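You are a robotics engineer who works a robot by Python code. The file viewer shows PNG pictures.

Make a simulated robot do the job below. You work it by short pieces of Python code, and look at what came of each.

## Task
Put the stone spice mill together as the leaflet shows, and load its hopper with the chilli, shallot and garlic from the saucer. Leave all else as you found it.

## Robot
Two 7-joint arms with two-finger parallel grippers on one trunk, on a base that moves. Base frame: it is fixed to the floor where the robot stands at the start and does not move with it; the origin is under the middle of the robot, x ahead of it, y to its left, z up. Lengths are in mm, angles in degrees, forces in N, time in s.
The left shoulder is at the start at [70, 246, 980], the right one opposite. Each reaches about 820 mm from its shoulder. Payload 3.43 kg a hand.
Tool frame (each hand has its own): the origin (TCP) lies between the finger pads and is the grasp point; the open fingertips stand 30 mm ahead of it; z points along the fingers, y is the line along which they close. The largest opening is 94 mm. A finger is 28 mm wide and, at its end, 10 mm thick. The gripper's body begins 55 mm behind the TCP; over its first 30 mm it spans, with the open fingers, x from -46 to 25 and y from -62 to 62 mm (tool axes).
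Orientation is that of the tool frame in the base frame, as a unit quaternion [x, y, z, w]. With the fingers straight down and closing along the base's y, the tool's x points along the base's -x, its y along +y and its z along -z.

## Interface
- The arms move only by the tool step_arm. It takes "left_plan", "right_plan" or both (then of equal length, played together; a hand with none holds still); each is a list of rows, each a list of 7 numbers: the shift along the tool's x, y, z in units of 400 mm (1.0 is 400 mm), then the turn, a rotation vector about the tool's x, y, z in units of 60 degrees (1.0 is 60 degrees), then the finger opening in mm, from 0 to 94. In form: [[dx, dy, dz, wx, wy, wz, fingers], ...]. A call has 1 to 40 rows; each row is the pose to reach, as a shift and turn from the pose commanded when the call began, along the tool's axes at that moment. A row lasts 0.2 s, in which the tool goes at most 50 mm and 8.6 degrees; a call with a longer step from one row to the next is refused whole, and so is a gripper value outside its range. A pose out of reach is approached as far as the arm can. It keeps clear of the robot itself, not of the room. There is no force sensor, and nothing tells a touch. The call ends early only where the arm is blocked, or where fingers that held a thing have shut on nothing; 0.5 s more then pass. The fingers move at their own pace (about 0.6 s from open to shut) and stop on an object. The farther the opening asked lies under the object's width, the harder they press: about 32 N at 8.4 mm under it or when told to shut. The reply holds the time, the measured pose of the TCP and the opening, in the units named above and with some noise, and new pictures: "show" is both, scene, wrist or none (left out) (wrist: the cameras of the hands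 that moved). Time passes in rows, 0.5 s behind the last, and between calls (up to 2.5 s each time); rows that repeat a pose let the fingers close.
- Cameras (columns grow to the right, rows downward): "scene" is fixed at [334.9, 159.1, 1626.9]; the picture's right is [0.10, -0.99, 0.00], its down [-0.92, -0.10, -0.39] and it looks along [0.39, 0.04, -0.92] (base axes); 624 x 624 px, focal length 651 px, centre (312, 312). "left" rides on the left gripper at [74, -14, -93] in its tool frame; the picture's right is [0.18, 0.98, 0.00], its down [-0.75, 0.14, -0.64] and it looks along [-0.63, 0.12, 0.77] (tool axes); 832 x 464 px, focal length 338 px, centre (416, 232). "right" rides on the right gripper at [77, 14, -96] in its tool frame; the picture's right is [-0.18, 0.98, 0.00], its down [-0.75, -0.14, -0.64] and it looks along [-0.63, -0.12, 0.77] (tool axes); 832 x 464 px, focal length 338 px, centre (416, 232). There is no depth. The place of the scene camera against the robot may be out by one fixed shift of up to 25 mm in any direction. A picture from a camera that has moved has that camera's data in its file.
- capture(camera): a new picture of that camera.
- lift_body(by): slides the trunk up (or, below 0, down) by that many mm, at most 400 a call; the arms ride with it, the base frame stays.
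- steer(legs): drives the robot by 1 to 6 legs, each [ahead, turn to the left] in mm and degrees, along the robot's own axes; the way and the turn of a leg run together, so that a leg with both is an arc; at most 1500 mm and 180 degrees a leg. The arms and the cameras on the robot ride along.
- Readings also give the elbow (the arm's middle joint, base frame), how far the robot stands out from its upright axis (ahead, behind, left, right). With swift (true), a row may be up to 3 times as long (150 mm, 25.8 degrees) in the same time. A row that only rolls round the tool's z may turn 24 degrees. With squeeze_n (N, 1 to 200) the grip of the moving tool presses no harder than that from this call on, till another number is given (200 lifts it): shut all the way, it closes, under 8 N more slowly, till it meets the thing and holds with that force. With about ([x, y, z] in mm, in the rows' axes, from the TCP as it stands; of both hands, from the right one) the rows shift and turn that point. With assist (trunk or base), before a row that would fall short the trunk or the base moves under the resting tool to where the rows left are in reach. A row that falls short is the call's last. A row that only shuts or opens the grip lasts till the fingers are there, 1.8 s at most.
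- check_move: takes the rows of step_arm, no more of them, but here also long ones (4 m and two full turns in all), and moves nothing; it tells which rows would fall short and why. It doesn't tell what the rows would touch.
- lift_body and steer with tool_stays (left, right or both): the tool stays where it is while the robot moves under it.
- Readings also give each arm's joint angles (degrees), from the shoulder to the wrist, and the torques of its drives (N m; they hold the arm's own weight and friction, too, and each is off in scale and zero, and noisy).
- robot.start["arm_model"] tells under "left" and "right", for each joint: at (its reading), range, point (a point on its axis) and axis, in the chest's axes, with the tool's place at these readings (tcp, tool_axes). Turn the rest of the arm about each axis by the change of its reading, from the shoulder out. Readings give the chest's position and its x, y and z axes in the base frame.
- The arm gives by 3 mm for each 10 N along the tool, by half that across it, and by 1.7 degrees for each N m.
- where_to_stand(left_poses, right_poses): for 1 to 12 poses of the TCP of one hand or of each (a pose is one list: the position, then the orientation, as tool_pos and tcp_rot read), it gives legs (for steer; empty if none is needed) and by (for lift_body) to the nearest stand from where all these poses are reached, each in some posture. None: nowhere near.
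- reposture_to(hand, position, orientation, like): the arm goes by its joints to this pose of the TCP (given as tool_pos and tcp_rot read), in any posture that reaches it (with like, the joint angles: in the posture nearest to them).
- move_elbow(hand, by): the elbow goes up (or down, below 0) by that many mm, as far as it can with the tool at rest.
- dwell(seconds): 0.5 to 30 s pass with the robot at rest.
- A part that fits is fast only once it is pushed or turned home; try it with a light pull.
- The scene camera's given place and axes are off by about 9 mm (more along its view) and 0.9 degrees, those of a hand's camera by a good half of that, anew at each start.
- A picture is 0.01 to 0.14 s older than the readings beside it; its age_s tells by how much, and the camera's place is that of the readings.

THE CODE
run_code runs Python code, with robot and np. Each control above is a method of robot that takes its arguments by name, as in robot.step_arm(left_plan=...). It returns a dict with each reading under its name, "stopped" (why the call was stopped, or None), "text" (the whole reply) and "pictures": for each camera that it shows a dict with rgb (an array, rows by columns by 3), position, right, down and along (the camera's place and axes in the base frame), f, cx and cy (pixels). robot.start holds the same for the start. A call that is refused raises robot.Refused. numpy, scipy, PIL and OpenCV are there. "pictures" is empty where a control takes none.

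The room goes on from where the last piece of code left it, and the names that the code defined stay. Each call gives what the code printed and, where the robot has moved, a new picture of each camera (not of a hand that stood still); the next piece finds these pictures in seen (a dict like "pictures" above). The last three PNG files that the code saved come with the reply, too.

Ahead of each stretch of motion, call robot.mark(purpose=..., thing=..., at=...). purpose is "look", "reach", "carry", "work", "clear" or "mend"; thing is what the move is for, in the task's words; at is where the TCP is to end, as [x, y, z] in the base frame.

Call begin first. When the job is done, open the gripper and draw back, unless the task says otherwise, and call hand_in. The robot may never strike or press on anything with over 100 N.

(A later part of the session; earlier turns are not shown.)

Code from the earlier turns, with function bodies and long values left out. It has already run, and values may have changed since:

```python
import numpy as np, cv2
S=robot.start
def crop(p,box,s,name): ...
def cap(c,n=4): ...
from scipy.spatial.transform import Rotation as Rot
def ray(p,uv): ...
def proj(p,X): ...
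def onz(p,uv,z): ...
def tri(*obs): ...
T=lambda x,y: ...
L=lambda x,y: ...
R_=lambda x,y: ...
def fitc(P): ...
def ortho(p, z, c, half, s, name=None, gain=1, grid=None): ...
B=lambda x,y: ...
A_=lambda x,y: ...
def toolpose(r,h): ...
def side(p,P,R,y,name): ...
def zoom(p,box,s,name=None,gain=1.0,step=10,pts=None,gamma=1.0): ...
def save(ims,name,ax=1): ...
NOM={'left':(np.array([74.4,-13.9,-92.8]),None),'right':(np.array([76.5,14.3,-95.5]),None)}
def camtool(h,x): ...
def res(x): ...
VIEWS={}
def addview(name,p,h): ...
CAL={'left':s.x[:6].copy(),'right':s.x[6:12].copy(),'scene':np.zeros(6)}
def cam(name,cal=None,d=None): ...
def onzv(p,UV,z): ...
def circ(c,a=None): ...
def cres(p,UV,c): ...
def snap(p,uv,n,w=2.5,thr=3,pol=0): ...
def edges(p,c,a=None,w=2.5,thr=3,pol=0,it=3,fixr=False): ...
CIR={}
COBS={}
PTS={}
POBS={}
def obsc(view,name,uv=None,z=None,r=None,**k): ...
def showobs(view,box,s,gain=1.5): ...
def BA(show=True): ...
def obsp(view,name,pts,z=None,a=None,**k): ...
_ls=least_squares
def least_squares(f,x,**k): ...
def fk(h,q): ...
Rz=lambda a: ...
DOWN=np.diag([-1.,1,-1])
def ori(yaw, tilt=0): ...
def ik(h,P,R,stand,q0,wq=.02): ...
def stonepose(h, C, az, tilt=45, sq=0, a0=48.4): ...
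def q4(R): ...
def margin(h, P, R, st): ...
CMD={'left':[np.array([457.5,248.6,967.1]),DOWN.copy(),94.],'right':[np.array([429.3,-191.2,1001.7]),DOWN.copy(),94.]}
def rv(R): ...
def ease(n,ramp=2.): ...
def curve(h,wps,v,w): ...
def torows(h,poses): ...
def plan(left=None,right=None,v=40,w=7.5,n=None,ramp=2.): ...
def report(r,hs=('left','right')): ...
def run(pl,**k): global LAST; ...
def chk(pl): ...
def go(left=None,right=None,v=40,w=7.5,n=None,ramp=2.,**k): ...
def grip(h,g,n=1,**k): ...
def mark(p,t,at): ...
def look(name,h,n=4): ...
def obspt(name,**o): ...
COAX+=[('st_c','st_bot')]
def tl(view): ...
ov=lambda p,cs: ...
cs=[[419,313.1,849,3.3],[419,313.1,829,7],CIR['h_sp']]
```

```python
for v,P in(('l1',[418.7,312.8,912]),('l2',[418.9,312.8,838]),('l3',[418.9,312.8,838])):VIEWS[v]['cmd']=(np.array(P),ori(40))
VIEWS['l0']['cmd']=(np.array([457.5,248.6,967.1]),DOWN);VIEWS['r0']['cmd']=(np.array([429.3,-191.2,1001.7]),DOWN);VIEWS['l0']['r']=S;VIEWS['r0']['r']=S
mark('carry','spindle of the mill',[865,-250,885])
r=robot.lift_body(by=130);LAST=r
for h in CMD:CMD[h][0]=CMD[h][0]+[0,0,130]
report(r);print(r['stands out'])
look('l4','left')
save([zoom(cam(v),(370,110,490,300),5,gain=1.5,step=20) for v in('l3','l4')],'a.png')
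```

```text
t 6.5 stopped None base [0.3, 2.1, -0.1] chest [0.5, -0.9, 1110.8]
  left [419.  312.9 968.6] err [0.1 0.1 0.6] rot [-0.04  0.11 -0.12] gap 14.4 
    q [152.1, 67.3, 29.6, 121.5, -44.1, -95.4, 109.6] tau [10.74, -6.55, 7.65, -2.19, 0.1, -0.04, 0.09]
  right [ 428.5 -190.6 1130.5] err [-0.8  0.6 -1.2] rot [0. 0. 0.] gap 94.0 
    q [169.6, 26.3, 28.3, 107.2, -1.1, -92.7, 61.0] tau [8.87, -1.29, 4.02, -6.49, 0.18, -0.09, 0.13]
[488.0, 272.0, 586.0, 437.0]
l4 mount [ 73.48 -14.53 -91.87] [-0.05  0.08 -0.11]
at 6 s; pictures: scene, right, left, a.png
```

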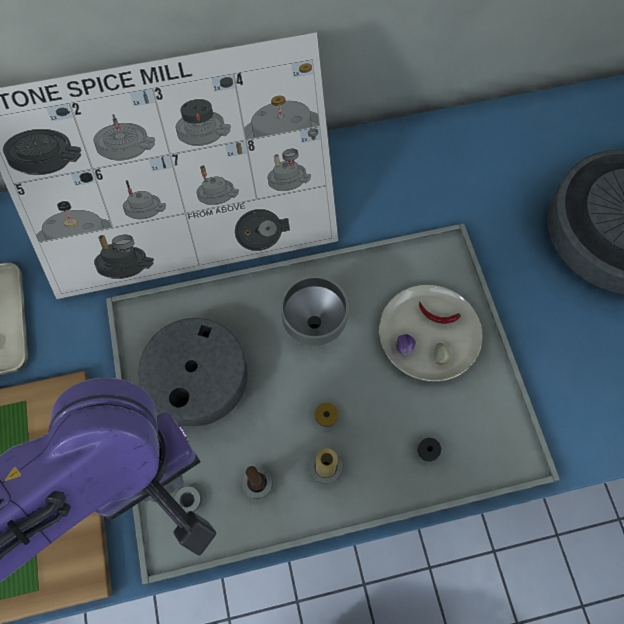

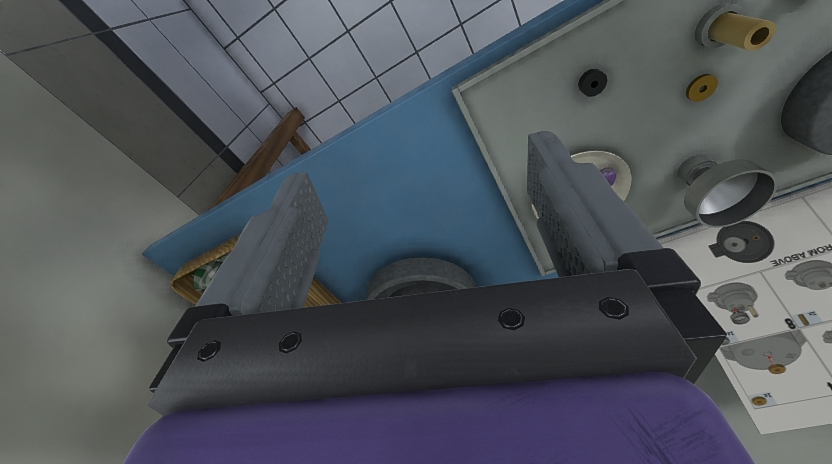

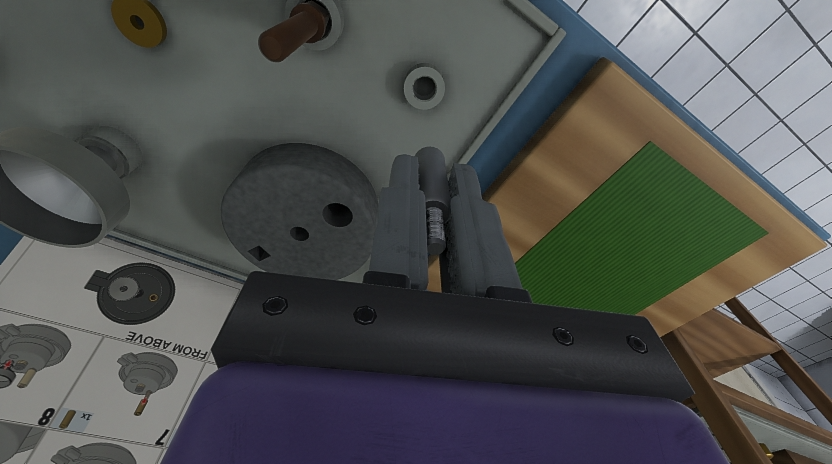

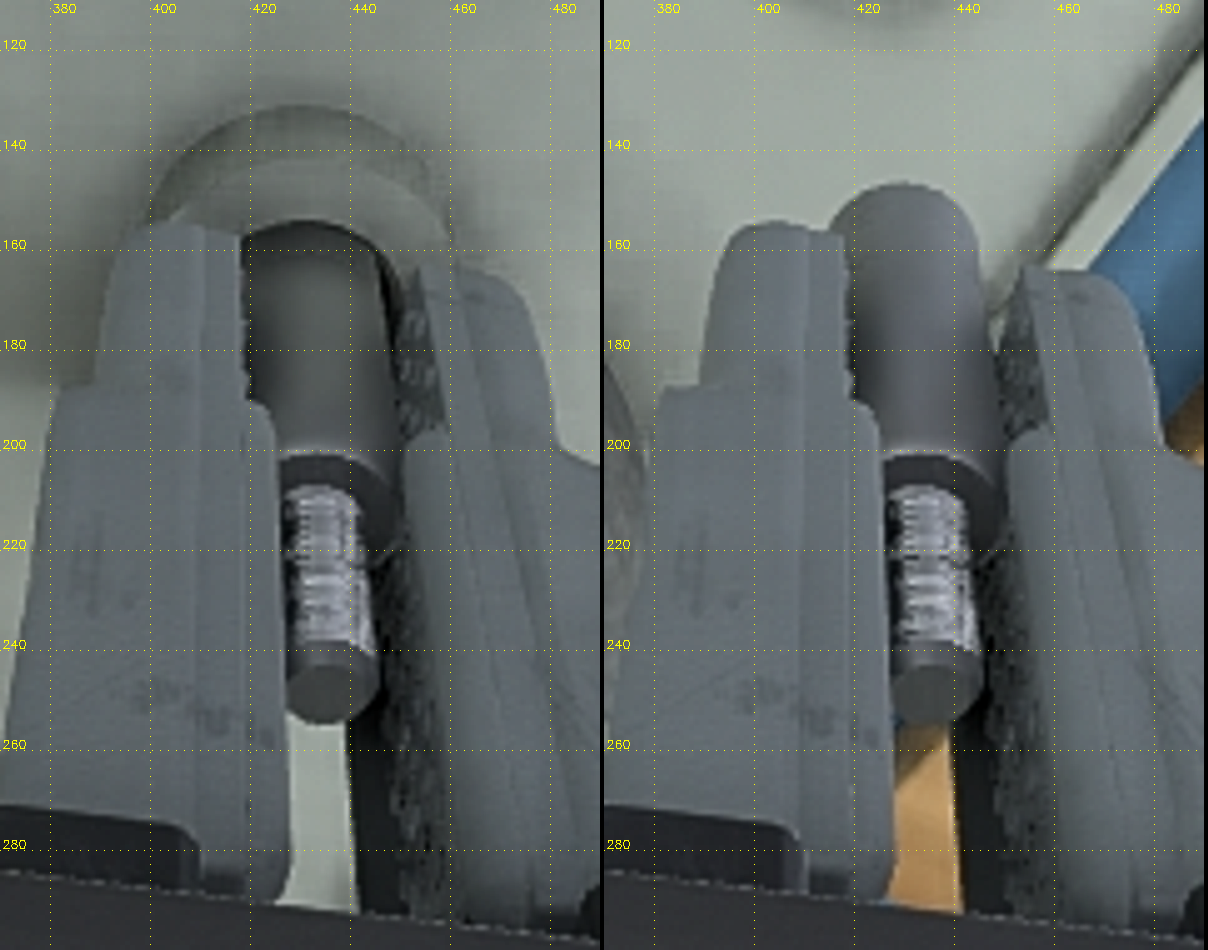

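```python
NOMP={'left':np.array([74.3,-14.0,-93.0]),'right':np.array([76.6,14.3,-95.6])}
def blend(name,wc=1.):
    v=VIEWS[name];h=v['h']
    if 'raw' not in v:v['raw']=(v['pos'].copy(),v['M'].copy())
    Rc=v['raw'][1]@NOM[h][1].T;L_=[(v['raw'][0]-Rc@NOMP[h],Rc,1.),(*toolpose(v['r'],h),1.)]
    if wc and 'cmd' in v:L_.append((*v['cmd'],wc))
    w=np.array([l[2] for l in L_]);P=np.average([l[0] for l in L_],0,w);R=Rot.from_matrix([l[1] for l in L_]).mean(w).as_matrix()
    v['pos']=P+R@NOM[h][0];v['M']=R@NOM[h][1];v['tool']=(P,R)
def look(name,h,n=4,wc=1.):
    p=cap(h,n);addview(name,p,h);VIEWS[name]['r']=LAST
    if h!='scene':VIEWS[name]['cmd']=(CMD[h][0].copy(),CMD[h][1].copy());blend(name,wc)
    return cam(name)
def vtool(name):
    v=VIEWS[name];h=v['h'];c=cam(name);t=camtool(h,CAL[h])
    R=np.c_[c['right'],c['down'],c['along']]@np.c_[t['right'],t['down'],t['along']].T
    return c['position']-R@t['position'],R
for v in('l0','r0','l1','l2','l3'):blend(v)
look('l4','left');look('r1','right');look('s2','scene')
for k in[k for k in COBS if k[1]=='st_top']:del COBS[k]
obsc('l4','wa_in',(136.5,22));obsc('l4','h_sp',pol=-1,thr=1,w=3);obsc('l4','st_c',(299,234));obsc('l4','st_feed',(338,215));obsc('l4','st_bot',a=np.arange(160,250,4),pol=1)
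obsc('r1','wa_in',(704,88.5));obsc('r1','nut_in',(594.5,84),thr=2);obsc('r1','sl_in',(761,35.5));obsc('r1','hop_top',a=np.arange(-60,120,6),pol=1)
obsc('l2','h_sp',(429,171),a=np.arange(170,280,5),pol=-1,thr=1);obsc('l2','h_peg',a=np.arange(20,220,5),pol=-1,thr=1,w=4)
obsc('s2','h_sp',a=np.arange(60,280,8),pol=-1,thr=1)
obspt('sp_tip',l2=(370+392/6,110+828/6));obspt('sq',l4=(259,253))
BA()
for v in('l0','l1','l2','l4','r0','r1'):
    P,R=vtool(v);W=VIEWS[v];h=W['h'];print(v,'cmd',W['cmd'][0]-P,'tool',toolpose(W['r'],h)[0]-P,'cam',W['raw'][0]-W['raw'][1]@NOM[h][1].T@NOMP[h]-P)
save([showobs('l4',(0,0,500,300),3)],'a.png');save([showobs('r1',(560,0,832,240),3),np.rot90(zoom(cam('r1'),(690,230,832,440),5,step=0),2)],'b.png')
```

```text
l4 wa_in 45 [547.86 147.82 789.09   4.5 ] rms 0.10
l4 h_sp 45 [418.69 313.25 794.23  16.14] rms 0.12
l4 st_c 45 [584.06 331.42 827.57   8.63] rms 0.12
l4 st_feed 45 [540.47 339.69 827.67  13.29] rms 0.11
l4 st_bot 23 [583.71 331.33 783.86  70.11] rms 0.15
r1 wa_in 45 [546.88 147.5  789.09   4.31] rms 0.10
r1 nut_in 45 [512.9    9.81 799.1    4.09] rms 0.09
r1 sl_in 45 [477.66 142.52 846.58   7.64] rms 0.11
r1 hop_top 30 [667.21 176.14 868.86  40.84] rms 0.24
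l2 h_sp 14 [418.68 314.98 794.23  16.82] rms 0.23
l2 h_peg 34 [449.18 228.47 794.27  19.13] rms 0.20
s2 h_sp 15 [419.8  312.2  794.23  16.03] rms 0.14
cost 79.40919099432304 F [ 13.37  -0.13  30.55  23.49 -61.67  21.26  38.76]
left [  6.01  -7.33 -10.6    0.42  -0.13   0.37] +- [0.74 0.34 1.43 0.12 0.1  0.06]
right [ 0.18 -0.34 -3.27  0.3  -0.33 -0.16] +- [0.7  0.24 1.4  0.12 0.08 0.05]
scene [  0.31 -13.26  20.41  -0.16   0.04   0.08] +- [2.87 2.54 1.67 0.2  0.17 0.07]
sl_in [477.2  142.2  848.37   7.61] +- [0.74 0.46 1.7  0.05] {'l0': 0.13, 's0': 0.2, 'r1': 0.11}
st_c [582.9  330.91 828.88   8.52] +- [0.88 0.78 1.76 0.07] {'l0': 0.14, 's1': 0.2, 'l4': 0.14}
st_feed [539.53 339.15 828.91  13.21] +- [0.79 0.77 1.77 0.07] {'l0': 0.15, 's1': 0.18, 'l4': 0.13}
wa_in [546.75 147.78 790.17   4.44] +- [0.88 0.52 1.8  0.04] {'r0': 0.14, 's0': 0.22, 'l1': 0.17, 'l4': 0.13, 'r1': 0.15}
nut_in [512.69  10.13 800.07   4.08] +- [0.86 0.45 1.81 0.05] {'r0': 0.11, 'l0': 0.15, 's0': 0.22, 'r1': 0.09}
saucer [677.28  14.   795.5   72.26] +- [1.28 0.6  2.11 0.24] {'s0': 0.19, 'l0': 0.18}
hop_top [667.09 176.39 869.98  40.89] +- [1.14 0.6  1.8  0.17] {'s0': 0.1, 'r0': 0.14, 'r1': 0.24}
h_peg [447.83 227.46 796.88  18.93] +- [0.66 0.54 1.76 0.07] {'l0': 0.19, 's0': 0.2, 'l1': 0.16, 'l2': 0.22}
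h_sl [476.89 142.45 796.81  20.99] +- [0.74 0.5  1.77 0.1 ] {'l0': 0.17, 's0': 0.24}
h_sp [417.66 312.5  796.81  16.03] +- [0.59 0.68 1.76 0.06] {'l0': 0.15, 'l1': 0.18, 'l4': 0.12, 'l2': 0.26, 's2': 0.16}
st_bot [582.87 330.97 785.01  70.15] +- [0.91 0.8  1.86 0.3 ] {'l1': 0.15, 'l0': 0.15, 'l4': 0.15}
sq [633.74 321.27 827.74] {'s0': [0.1, 0.0], 'l0': [-0.3, 0.1], 'l4': [0.3, 0.1]}
sp_tip [417.73 312.59 850.87] {'l1': [0.1, -0.1], 'l0': [-0.1, 0.1], 'l2': [0.0, 0.0]}
sp_step [417.23 312.2  832.47] {'l1': [0.3, 0.3], 'l0': [-0.5, -0.1]}
peg_top [447.32 227.49 887.57] {'l1': [0.1, 0.4], 'l0': [-0.5, -0.4], 's1': [0.1, 0.1]}
l0 [-0.23  0.17  0.46  0.02  0.09 -0.05]
r0 [ 0.12 -0.07  0.1  -0.05  0.01  0.02]
l1 [-0.12  0.07  0.1   0.04  0.01 -0.02]
l2 [ 0.13 -0.31 -0.3   0.   -0.1   0.13]
l4 [-0.01  0.   -0.32  0.01  0.04  0.04]
r1 [ 0.11  0.13 -0.04  0.01  0.01  0.02]
l0 cmd [ 0.24 -0.59 -0.27] tool [ 0.44 -0.39 -0.37] cam [ 0.26 -0.09 -0.66]
l1 cmd [-0.19 -0.43  0.1 ] tool [ 0.11  0.47 -0.5 ] cam [ 0.6  -0.12  0.27]
l2 cmd [ 0.32  0.1  -0.13] tool [-0.38  0.3  -0.13] cam [-0.86  0.95  1.16]
l4 cmd [-0.29 -0.21  0.28] tool [-0.19 -0.11  0.88] cam [ 0.71  0.17 -0.18]
r0 cmd [-0.39 -0.17  0.11] tool [-0.59  0.13  0.21] cam [ 0.37  0.24 -0.84]
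r1 cmd [ 0.11 -0.5   0.67] tool [-0.69  0.1  -0.53] cam [ 0.28 -0.11  0.02]
at 6 s; pictures: a.png, b.png
```

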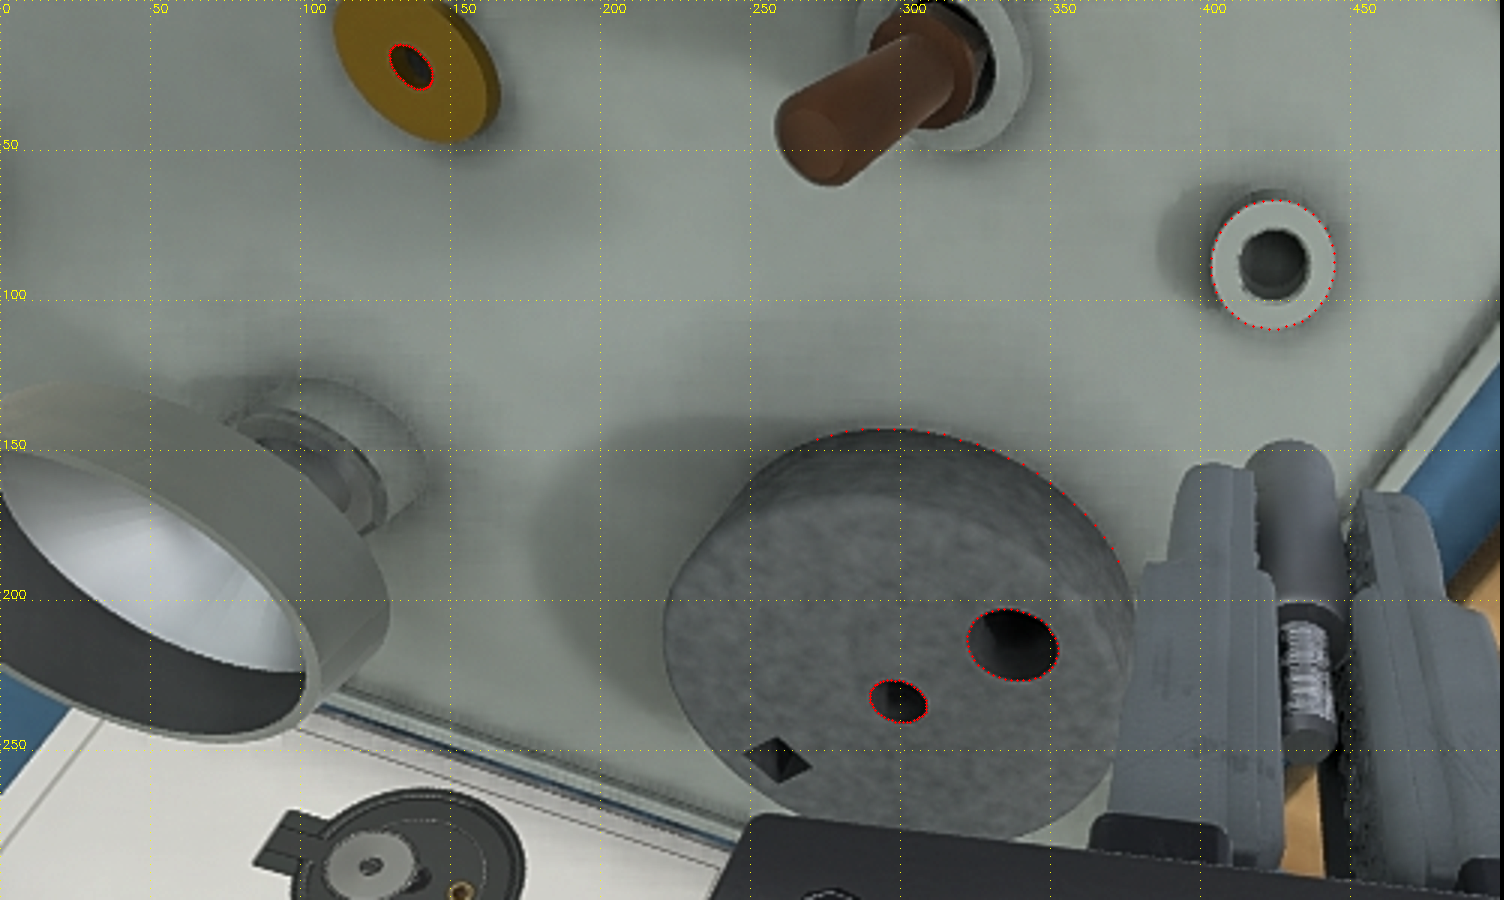

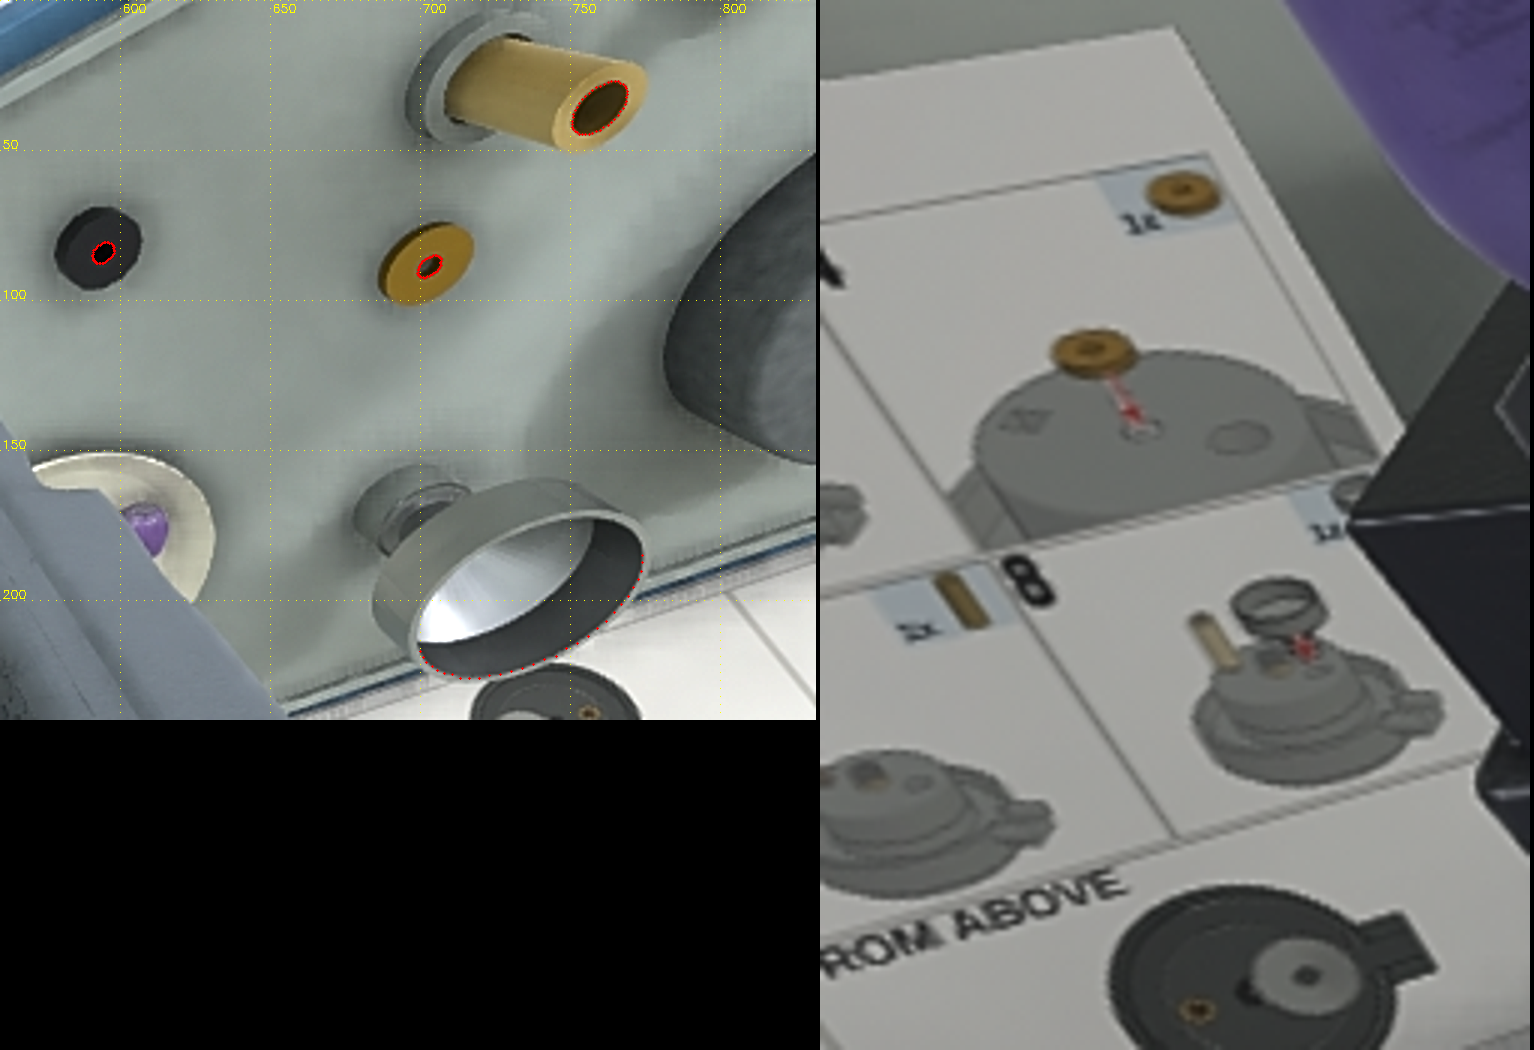

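```python
obsp('s0','rim',[B(*q) for q in[(715,135),(520,180),(360,290),(262,480),(290,670),(420,870),(715,1036)]],z=842,pol=-1,thr=.5,a=np.arange(50,170,4))
obsp('l0','rim',[A_(*q) for q in[(15,1082),(130,1140),(250,1232),(280,1290)]],pol=-1,thr=.5)
obsp('s0','bed',[B(*q) for q in[(715,271),(600,305),(500,400),(470,510),(495,620),(570,730),(715,825)]],z=845,pol=-1,thr=.5)
obsp('l0','bed',[A_(*q) for q in[(15,1182),(80,1228),(120,1280),(90,1315),(15,1320)]],pol=-1,thr=.5)
COAX+=[('rim','bed')];BA(False);print(CIR['rim'],CIR['bed'])
def fkw(r,h):
    C=np.array(r['chest axes']).T;p,R,_=fk(h,r[h+'_joint angles']);return C@p+r['chest position'],C@R
def steer(legs,**k):
    global LAST
    r=robot.steer(legs=legs,**k);r0_=LAST;LAST=r
    # base motion from all readings; the commanded poses ride along
    A=[];Bp=[];an=[]
    for h in CMD:
        P,R=toolpose(r,h);p=robot.capture(camera=h)['pictures'][h];Rc=Rot.from_matrix(np.c_[p['right'],p['down'],p['along']]).as_matrix()@NOM[h][1].T
        for P_,R_x in((P,R),(p['position']-Rc@NOMP[h],Rc)):A.append(CMD[h][0]);Bp.append(P_);an.append(rv(R_x@CMD[h][1].T)[2])
    an+=[rv(np.array(r['chest axes']).T@np.array(r0_['chest axes']))[2]]
    a=np.mean(an);t=np.mean(np.array(Bp)-np.array(A)@Rz(a).T,0);print('turn',np.array(an),'dz',t[2]);t[2]=0
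    for h in CMD:CMD[h][0]=Rz(a)@CMD[h][0]+t;CMD[h][1]=Rz(a)@CMD[h][1]
    report(r);return r
r=steer([[60,-17],[252,0]]);print(r['text'])
```

```text
s0 rim 25 [ 868.52 -260.17  842.    105.85] rms 0.26
l0 rim 36 [ 863.38 -253.55  842.    106.73] rms 0.11
s0 bed 34 [ 874.5  -266.19  845.     70.61] rms 0.09
l0 bed 35 [ 873.92 -263.7   845.     68.8 ] rms 0.16
[ 872.98 -264.76  838.23  109.06] [ 873.29 -264.84  846.73   69.99]
turn [-18.1  -18.   -17.95 -17.99 -17.89] dz 0.8901414433001094
t 9.4 stopped None base [302.0, -84.1, -17.7] chest [299.8, -85.8, 1111.8]
  left [795.   83.1 969.4] err [-0.61 -0.48  1.4 ] rot [ 0.    0.   -0.11] gap 14.4 
    q [152.5, 67.4, 29.5, 121.6, -43.9, -95.6, 109.7] tau [10.64, -6.5, 7.08, -2.08, -0.12, 0.08, 0.0]
  right [ 648.8 -399.4 1132. ] err [-1.08 -0.4   0.3 ] rot [0.   0.   0.04] gap 94.0 
    q [169.6, 26.2, 28.3, 107.0, -1.0, -92.8, 61.0] tau [9.09, -1.22, 3.5, -5.98, 0.0, 0.09, 0.11]
time: 9.4
left_tool_pos: [795.0, 83.1, 969.4]
left_tcp_rot: [-0.19, 0.982, 0.0, 0.0]
left_finger_gap: 14.4
left_joint angles: [152.5, 67.4, 29.5, 121.6, -43.9, -95.6, 109.7]
left_joint torques: [10.64, -6.5, 7.08, -2.08, -0.12, 0.08, 0.0]
left_elbow: [601.6, 348.7, 1211.1]
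right_tool_pos: [648.8, -399.4, 1132.0]
right_tcp_rot: [0.156, 0.988, 0.0, 0.0]
right_finger_gap: 94.0
right_joint angles: [169.6, 26.2, 28.3, 107.0, -1.0, -92.8, 61.0]
right_joint torques: [9.09, -1.22, 3.5, -5.98, 0.0, 0.09, 0.11]
right_elbow: [327.6, -475.3, 1369.6]
trunk travel left (down, up): [-691.0, 149.0]
robot x, y, heading: [302.0, -84.1, -17.7]
stands out: [486.0, 272.0, 586.0, 436.0]
chest position: [299.8, -85.8, 1111.8]
chest axes: [[0.9517, -0.3072, 0.0017], [0.3072, 0.9517, -0.0001], [-0.0016, 0.0006, 1.0]]
at 9 s; pictures: scene, right, left
```

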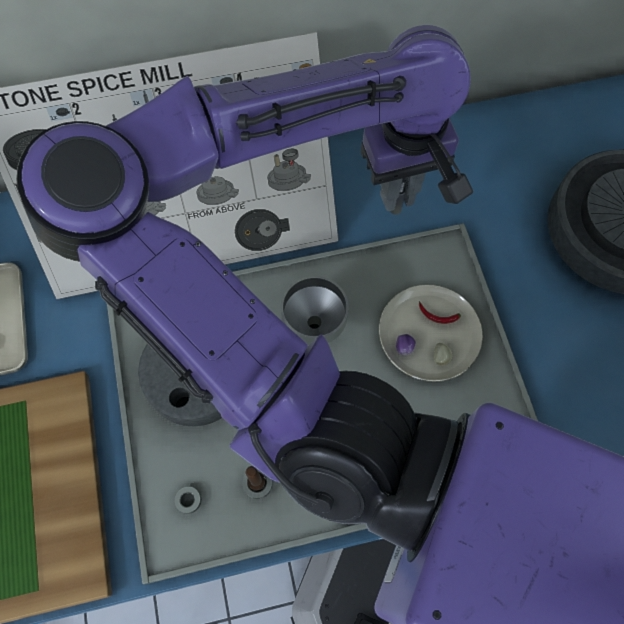

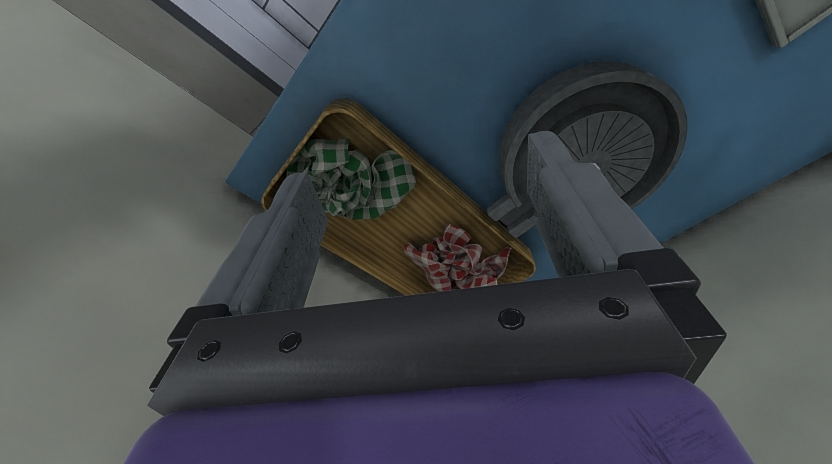

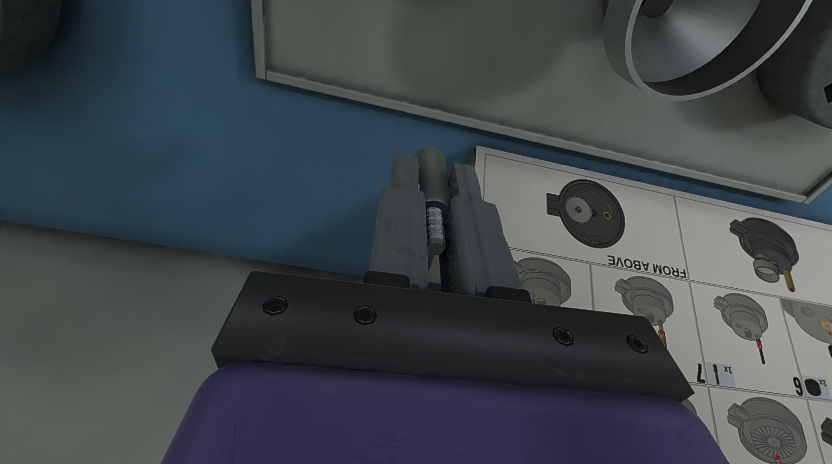

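```python
look('r2','right');look('l5','left')
obsc('r2','bed',a=np.arange(50,190,5),pol=-1,thr=.5,w=3);obsc('r2','rim',a=np.arange(20,130,5),thr=.5,w=3)
obsc('l5','hop_top',a=np.arange(-70,90,5),pol=1,w=4)
pl=plan(left=[([873,-264.8,962],ori(15),0)],v=45);q=chk(pl)
if 'every row' in q['text']:
    mark('carry','spindle of the mill',[873,-264.8,900]);run(pl);look('l6','left')
    save([zoom(cam('l6'),(300,40,560,240),5,gain=2,step=20,pts=ov(cam('l6'),[CIR['bed']]))],'a.png')
```

```text
r2 bed 28 [ 871.54 -266.72  846.73   69.94] rms 0.11
r2 rim 22 [ 872.05 -266.92  838.23  110.33] rms 0.17
l5 hop_top 30 [666.98 175.67 870.72  40.77] rms 0.11
10 rows: every row is in reach
t 12.0 stopped None base [301.9, -84.0, -17.7] chest [302.2, -86.0, 1110.1]
  left [ 873.  -265.4  962.4] err [ 0.  -0.6  0.4] rot [0.11 0.01 0.06] gap 14.4 
    q [112.5, -1.1, 54.8, 54.3, -22.6, -92.7, 104.3] tau [19.35, 2.18, 5.07, -4.46, -0.08, 0.11, 0.07]
at 12 s; pictures: scene, left, a.png
```

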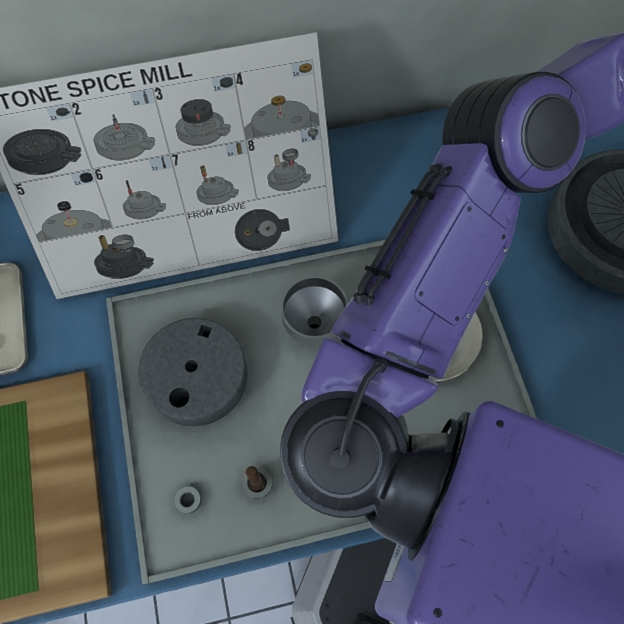

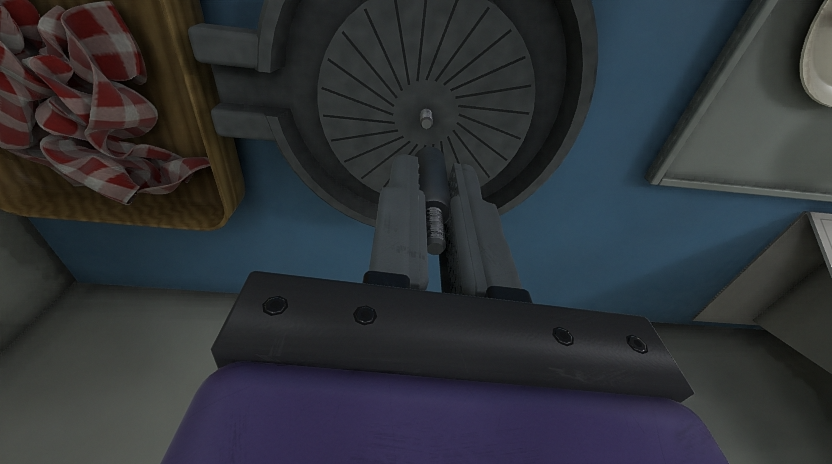

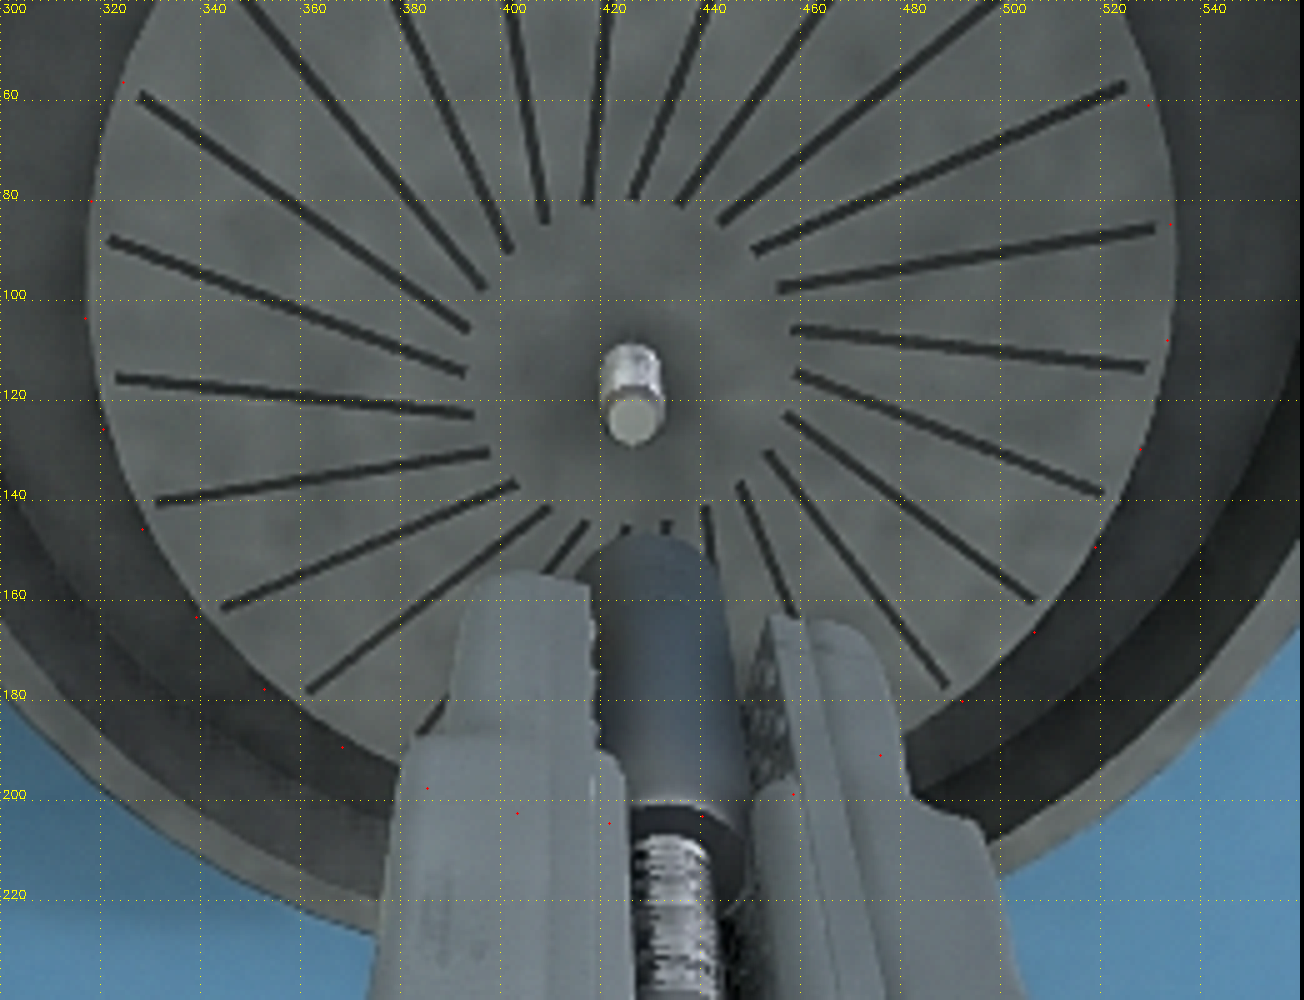

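```python
look('l6','left',8);look('r3','right',8)
obsc('l6','bed',a=np.r_[np.arange(55,145,5),np.arange(-110,-20,5)],pol=-1,thr=.5,w=4.5)
obsc('l6','rim',a=np.r_[np.arange(50,120,5),np.arange(-55,-10,5)],thr=.5,w=4.5)
BA()
c=cam('l6');b=CIR['bed']
o,d=ray(c,(300+632/5,40+420/5));t=np.linalg.lstsq(d[:2,None],b[:2]-o[:2],rcond=None)[0][0];print('stud top',o+t*d)
T_=tl('l6')
def onx(p,uv,x):
    o,d=ray(p,uv);return o+d*(x-o[0])/d[0]
P,R=vtool('l2');tip=R.T@(PTS['sp_tip']-P);print('tip in tool',tip)
print('bottom',onx(T_,(430,146.6),tip[0]+7.7))
save([zoom(c,(405,95,450,140),16,gain=1.5),zoom(cam('r3'),(520,60,760,300),3.5,gain=1.8,step=50)],'a.png')
```

```text
l6 bed 34 [ 871.6  -265.24  846.73   69.76] rms 0.13
l6 rim 17 [ 872.36 -264.05  838.23  108.87] rms 0.28
cost 114.98578575995478 F [ 13.44   0.12  30.59  23.67 -62.22  21.34  38.89]
left [  6.42  -7.31 -11.33   0.44  -0.19   0.41] +- [0.58 0.29 1.33 0.09 0.07 0.05]
right [ 0.5  -0.28 -4.    0.35 -0.33 -0.14] +- [0.56 0.22 1.3  0.08 0.07 0.05]
scene [  1.53 -14.7   20.67  -0.26  -0.03   0.17] +- [2.1  2.   1.53 0.15 0.13 0.05]
sl_in [476.62 141.9  849.28   7.6 ] +- [0.51 0.41 1.43 0.05] {'l0': 0.13, 's0': 0.21, 'r1': 0.11}
st_c [582.43 330.27 829.8    8.51] +- [0.64 0.55 1.48 0.07] {'l0': 0.14, 's1': 0.2, 'l4': 0.14}
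st_feed [539.12 338.57 829.83  13.19] +- [0.59 0.55 1.48 0.06] {'l0': 0.15, 's1': 0.18, 'l4': 0.13}
wa_in [546.03 147.41 791.18   4.44] +- [0.55 0.44 1.43 0.03] {'r0': 0.15, 's0': 0.22, 'l1': 0.17, 'l4': 0.13, 'r1': 0.15}
nut_in [511.87   9.92 801.11   4.07] +- [0.57 0.39 1.48 0.05] {'r0': 0.11, 'l0': 0.15, 's0': 0.23, 'r1': 0.1}
saucer [675.82  13.85 797.04  72.05] +- [0.67 0.48 1.51 0.16] {'s0': 0.19, 'l0': 0.18}
hop_top [666.28 175.83 870.78  40.84] +- [0.64 0.45 1.4  0.14] {'s0': 0.1, 'r0': 0.13, 'r1': 0.24, 'l5': 0.11}
h_peg [447.38 227.13 797.8   18.91] +- [0.51 0.45 1.51 0.06] {'l0': 0.19, 's0': 0.21, 'l1': 0.16, 'l2': 0.22}
h_sl [476.3  142.15 797.74  20.97] +- [0.54 0.44 1.51 0.1 ] {'l0': 0.17, 's0': 0.23}
h_sp [417.35 312.13 797.72  16.02] +- [0.49 0.53 1.51 0.05] {'l0': 0.16, 'l1': 0.18, 'l4': 0.12, 'l2': 0.26, 's2': 0.15}
st_bot [582.4  330.32 785.95  70.06] +- [0.69 0.57 1.55 0.27] {'l1': 0.15, 'l0': 0.15, 'l4': 0.15}
rim [ 871.61 -264.87  838.22  109.31] +- [0.81 0.51 1.52 0.26] {'s0': 0.62, 'l0': 0.17, 'r2': 0.2, 'l6': 0.29}
bed [ 871.81 -265.54  846.07   70.12] +- [0.78 0.47 1.54 0.19] {'s0': 0.2, 'l0': 0.19, 'r2': 0.15, 'l6': 0.13}
sq [633.13 320.56 828.73] {'s0': [0.1, 0.0], 'l0': [-0.3, 0.1], 'l4': [0.3, 0.1]}
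sp_tip [417.43 312.24 851.69] {'l1': [0.1, -0.1], 'l0': [-0.1, 0.1], 'l2': [0.0, 0.0]}
sp_step [416.95 311.87 833.23] {'l1': [0.3, 0.3], 'l0': [-0.5, -0.1]}
peg_top [447.   227.14 888.17] {'l1': [0.1, 0.4], 'l0': [-0.6, -0.3], 's1': [0.0, 0.2]}
l0 [-0.24  0.04  0.39  0.    0.07 -0.04]
r0 [ 0.05 -0.08  0.09 -0.04 -0.    0.04]
l1 [-0.14  0.13  0.07  0.03  0.01  0.  ]
l2 [ 0.11 -0.26 -0.26 -0.   -0.1   0.15]
l4 [-0.01  0.04 -0.38 -0.    0.04  0.07]
r1 [ 0.11  0.13 -0.11  0.01 -0.01  0.03]
r2 [0.15 0.17 0.02 0.01 0.04 0.01]
l5 [-0.2  -0.03  0.    0.02  0.02 -0.01]
l6 [ 0.15 -0.12  0.16  0.   -0.05 -0.02]
stud top [ 871.86 -265.63  861.81]
tip in tool [  1.21   0.33 -13.52]
bottom [ 8.91 -0.92 53.1 ]
at 12 s; pictures: a.png
```

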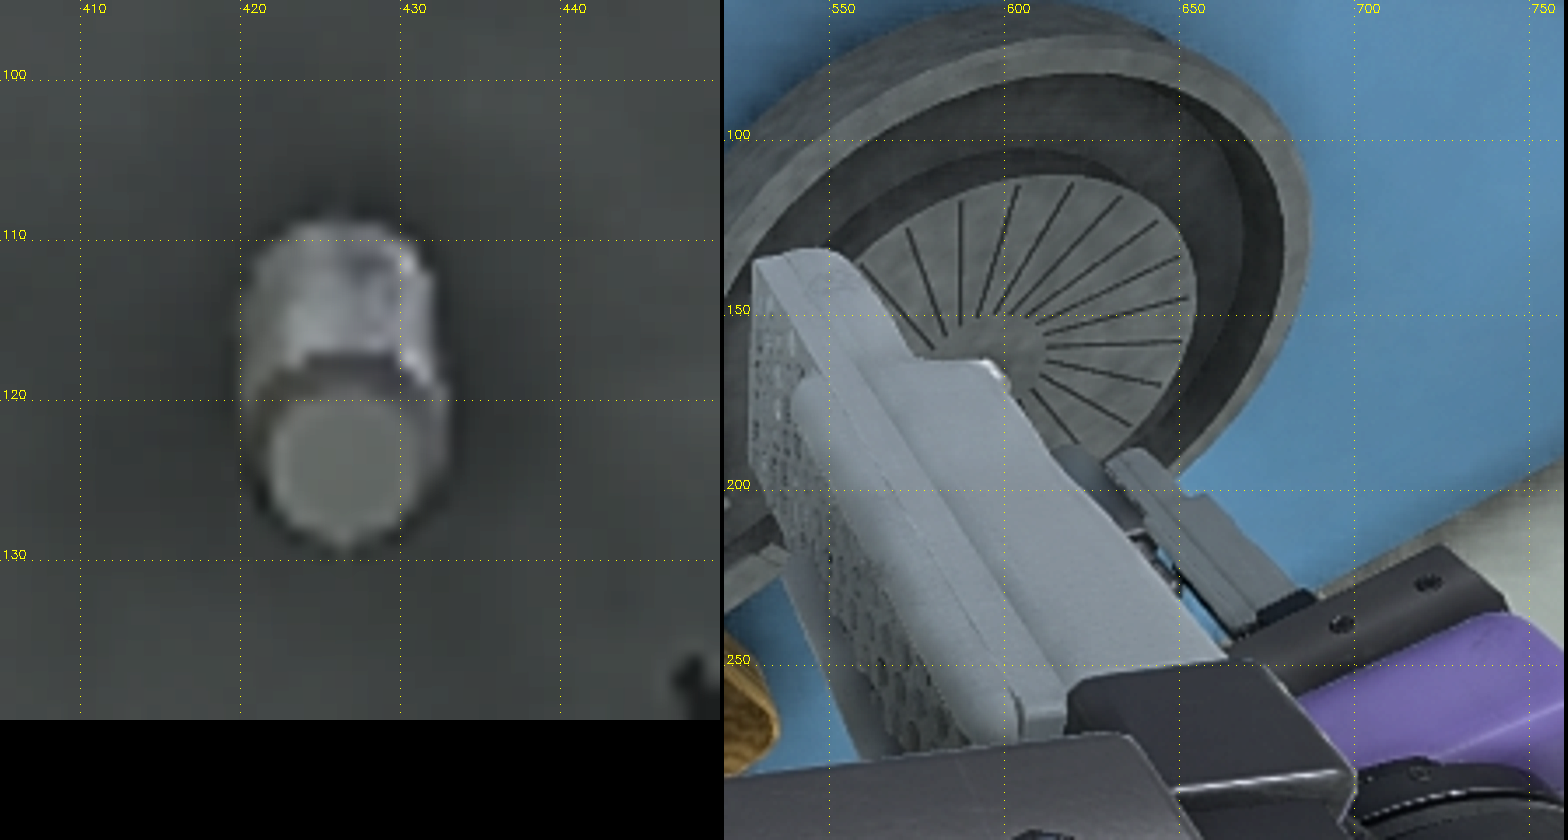

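```python
MC=np.array([871.8,-265.6,0])
P,R=vtool('l6');off=CMD['left'][0]-P;print('cmd-true',off,rv(R@CMD['left'][1].T))
SPO=np.array([1.1,0.1,0])
def sppose(z,yaw):return MC+[off[0],off[1],z]-ori(yaw)@SPO,ori(yaw),0
p1=sppose(925,15);p2=sppose(908,15)
go(left=[p1,p2],v=14,ramp=2.5)
look('l7','left')
save([zoom(cam(v),(350,90,520,290),4.5,gain=2,step=20) for v in('l6','l7')],'a.png')
```

```text
cmd-true [-0.2   0.43 -0.48] [ 0.   -0.07 -0.  ]
t 13.8 stopped None base [301.9, -84.0, -17.7] chest [302.2, -86.2, 1110.4]
  left [ 873.  -265.   908.3] err [ 0.31 -0.02  0.3 ] rot [0.11 0.01 0.06] gap 14.4 
    q [107.5, -1.3, 53.6, 55.1, -28.1, -86.4, 102.8] tau [18.68, 1.73, 5.18, -4.36, -0.03, 0.1, -0.01]
at 14 s; pictures: scene, left, a.png
```

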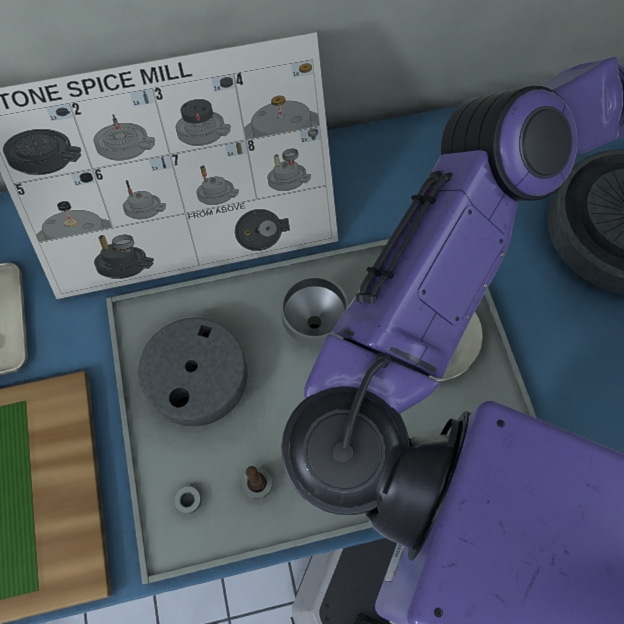

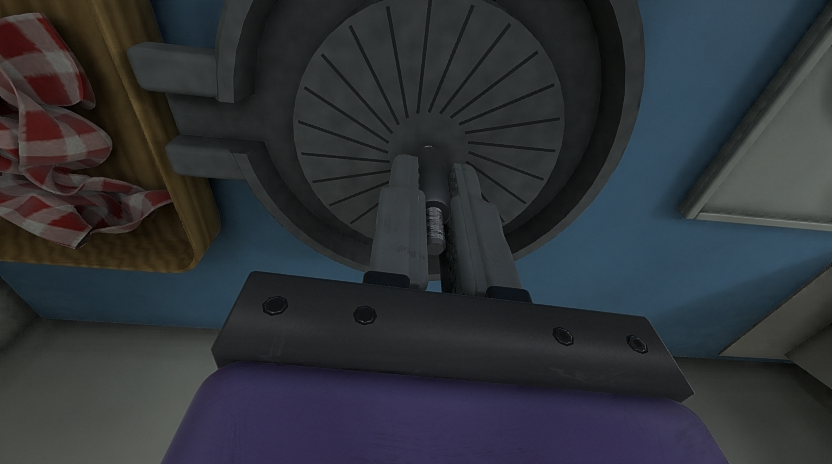

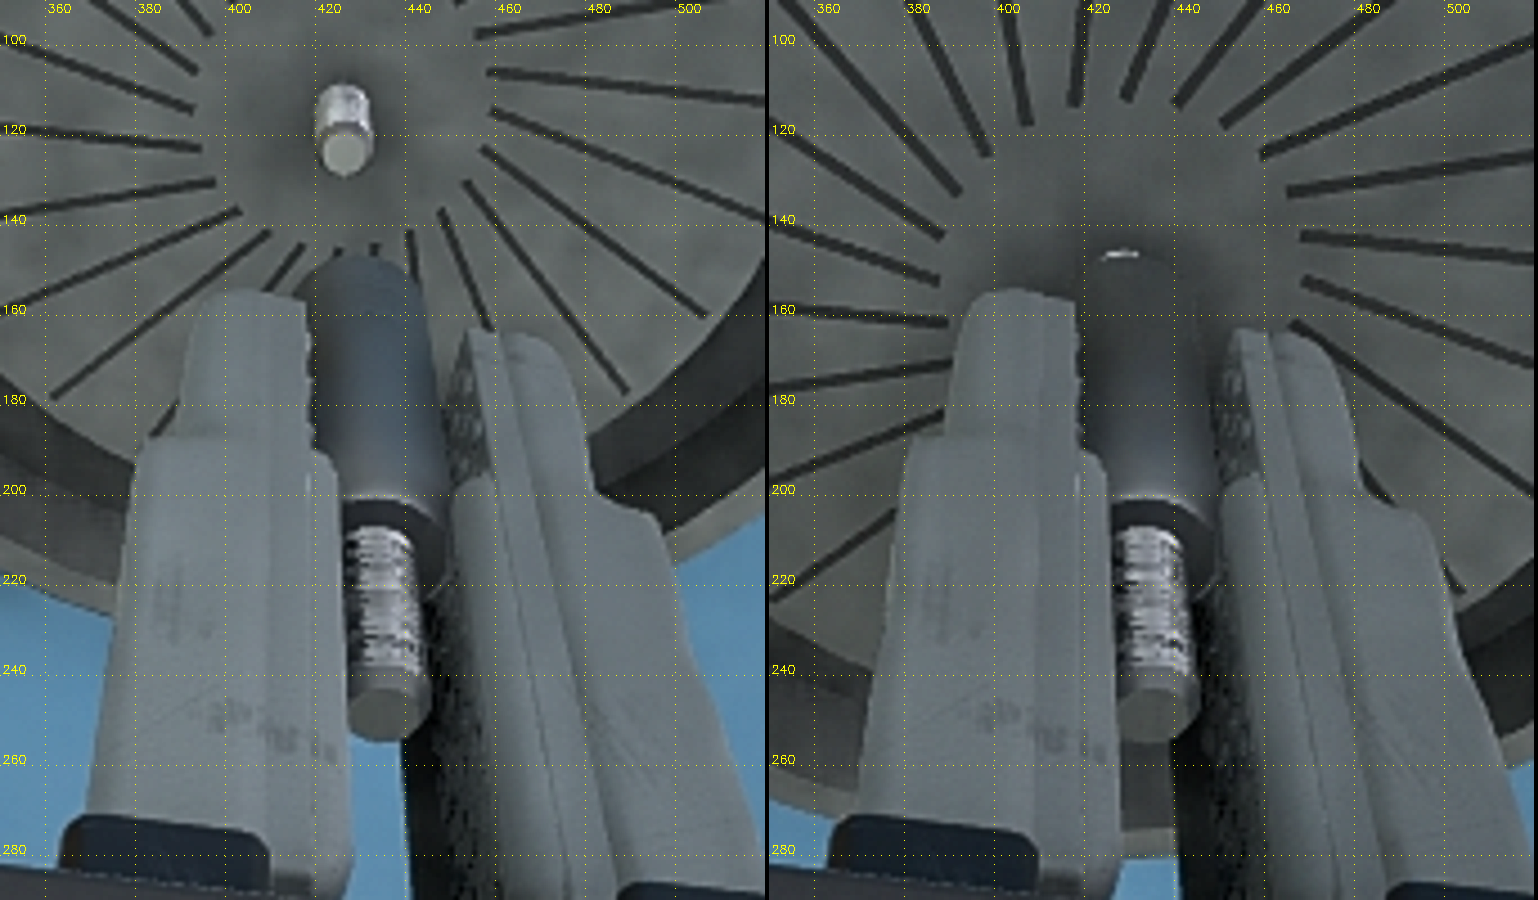

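```python
def vispose(view,name='bed',a=None,w=4):
    # tool position that makes the circle fit, orientation kept
    c=cam(view);yaw=np.degrees(np.arctan2(c['along'][1],c['along'][0]))
    if a is None:a=yaw+np.r_[np.arange(45,125,4),np.arange(-135,-45,4)]
    E,cc=edges(c,CIR[name],a=a,w=w,pol=-1,thr=.5)
    q=_ls(lambda x:cres(c,E,CIR[name]-np.r_[x,0]),np.zeros(3));return vtool(view)[0]+q.x,len(E)
obsc('l7','bed',a=np.r_[np.arange(65,160,5),np.arange(-130,-30,5)],pol=-1,thr=.5,w=3)
print(vispose('l7'))
mark('work','spindle of the mill',sppose(898,15)[0])
go(left=[sppose(895,15)],v=5)
look('l8','left',wc=0);print(vispose('l8'),fkw(LAST,'left')[0],fkw(VIEWS['l7']['r'],'left')[0])
save([zoom(cam(v),(350,90,520,290),4.5,gain=2,step=20) for v in('l7','l8')],'a.png')
```

```text
l7 bed 38 [ 871.68 -265.42  846.07   70.15] rms 0.21
(array([ 873.15, -265.18,  908.25]), 43)
t 14.9 stopped None base [301.9, -84.0, -17.7] chest [300.0, -85.2, 1111.5]
  left [ 873.  -265.   905.8] err [ 0.31 -0.02 10.8 ] rot [-0.21 -0.14  0.06] gap 14.4 
    q [106.9, -1.5, 53.2, 54.4, -28.1, -85.8, 102.2] tau [10.37, 1.47, 0.61, -2.09, -0.39, 0.05, 0.04]
(array([ 872.69, -265.44,  904.8 ]), 43) [ 873.37 -264.83  905.91] [ 872.89 -265.72  908.29]
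at 15 s; pictures: scene, left, a.png
```

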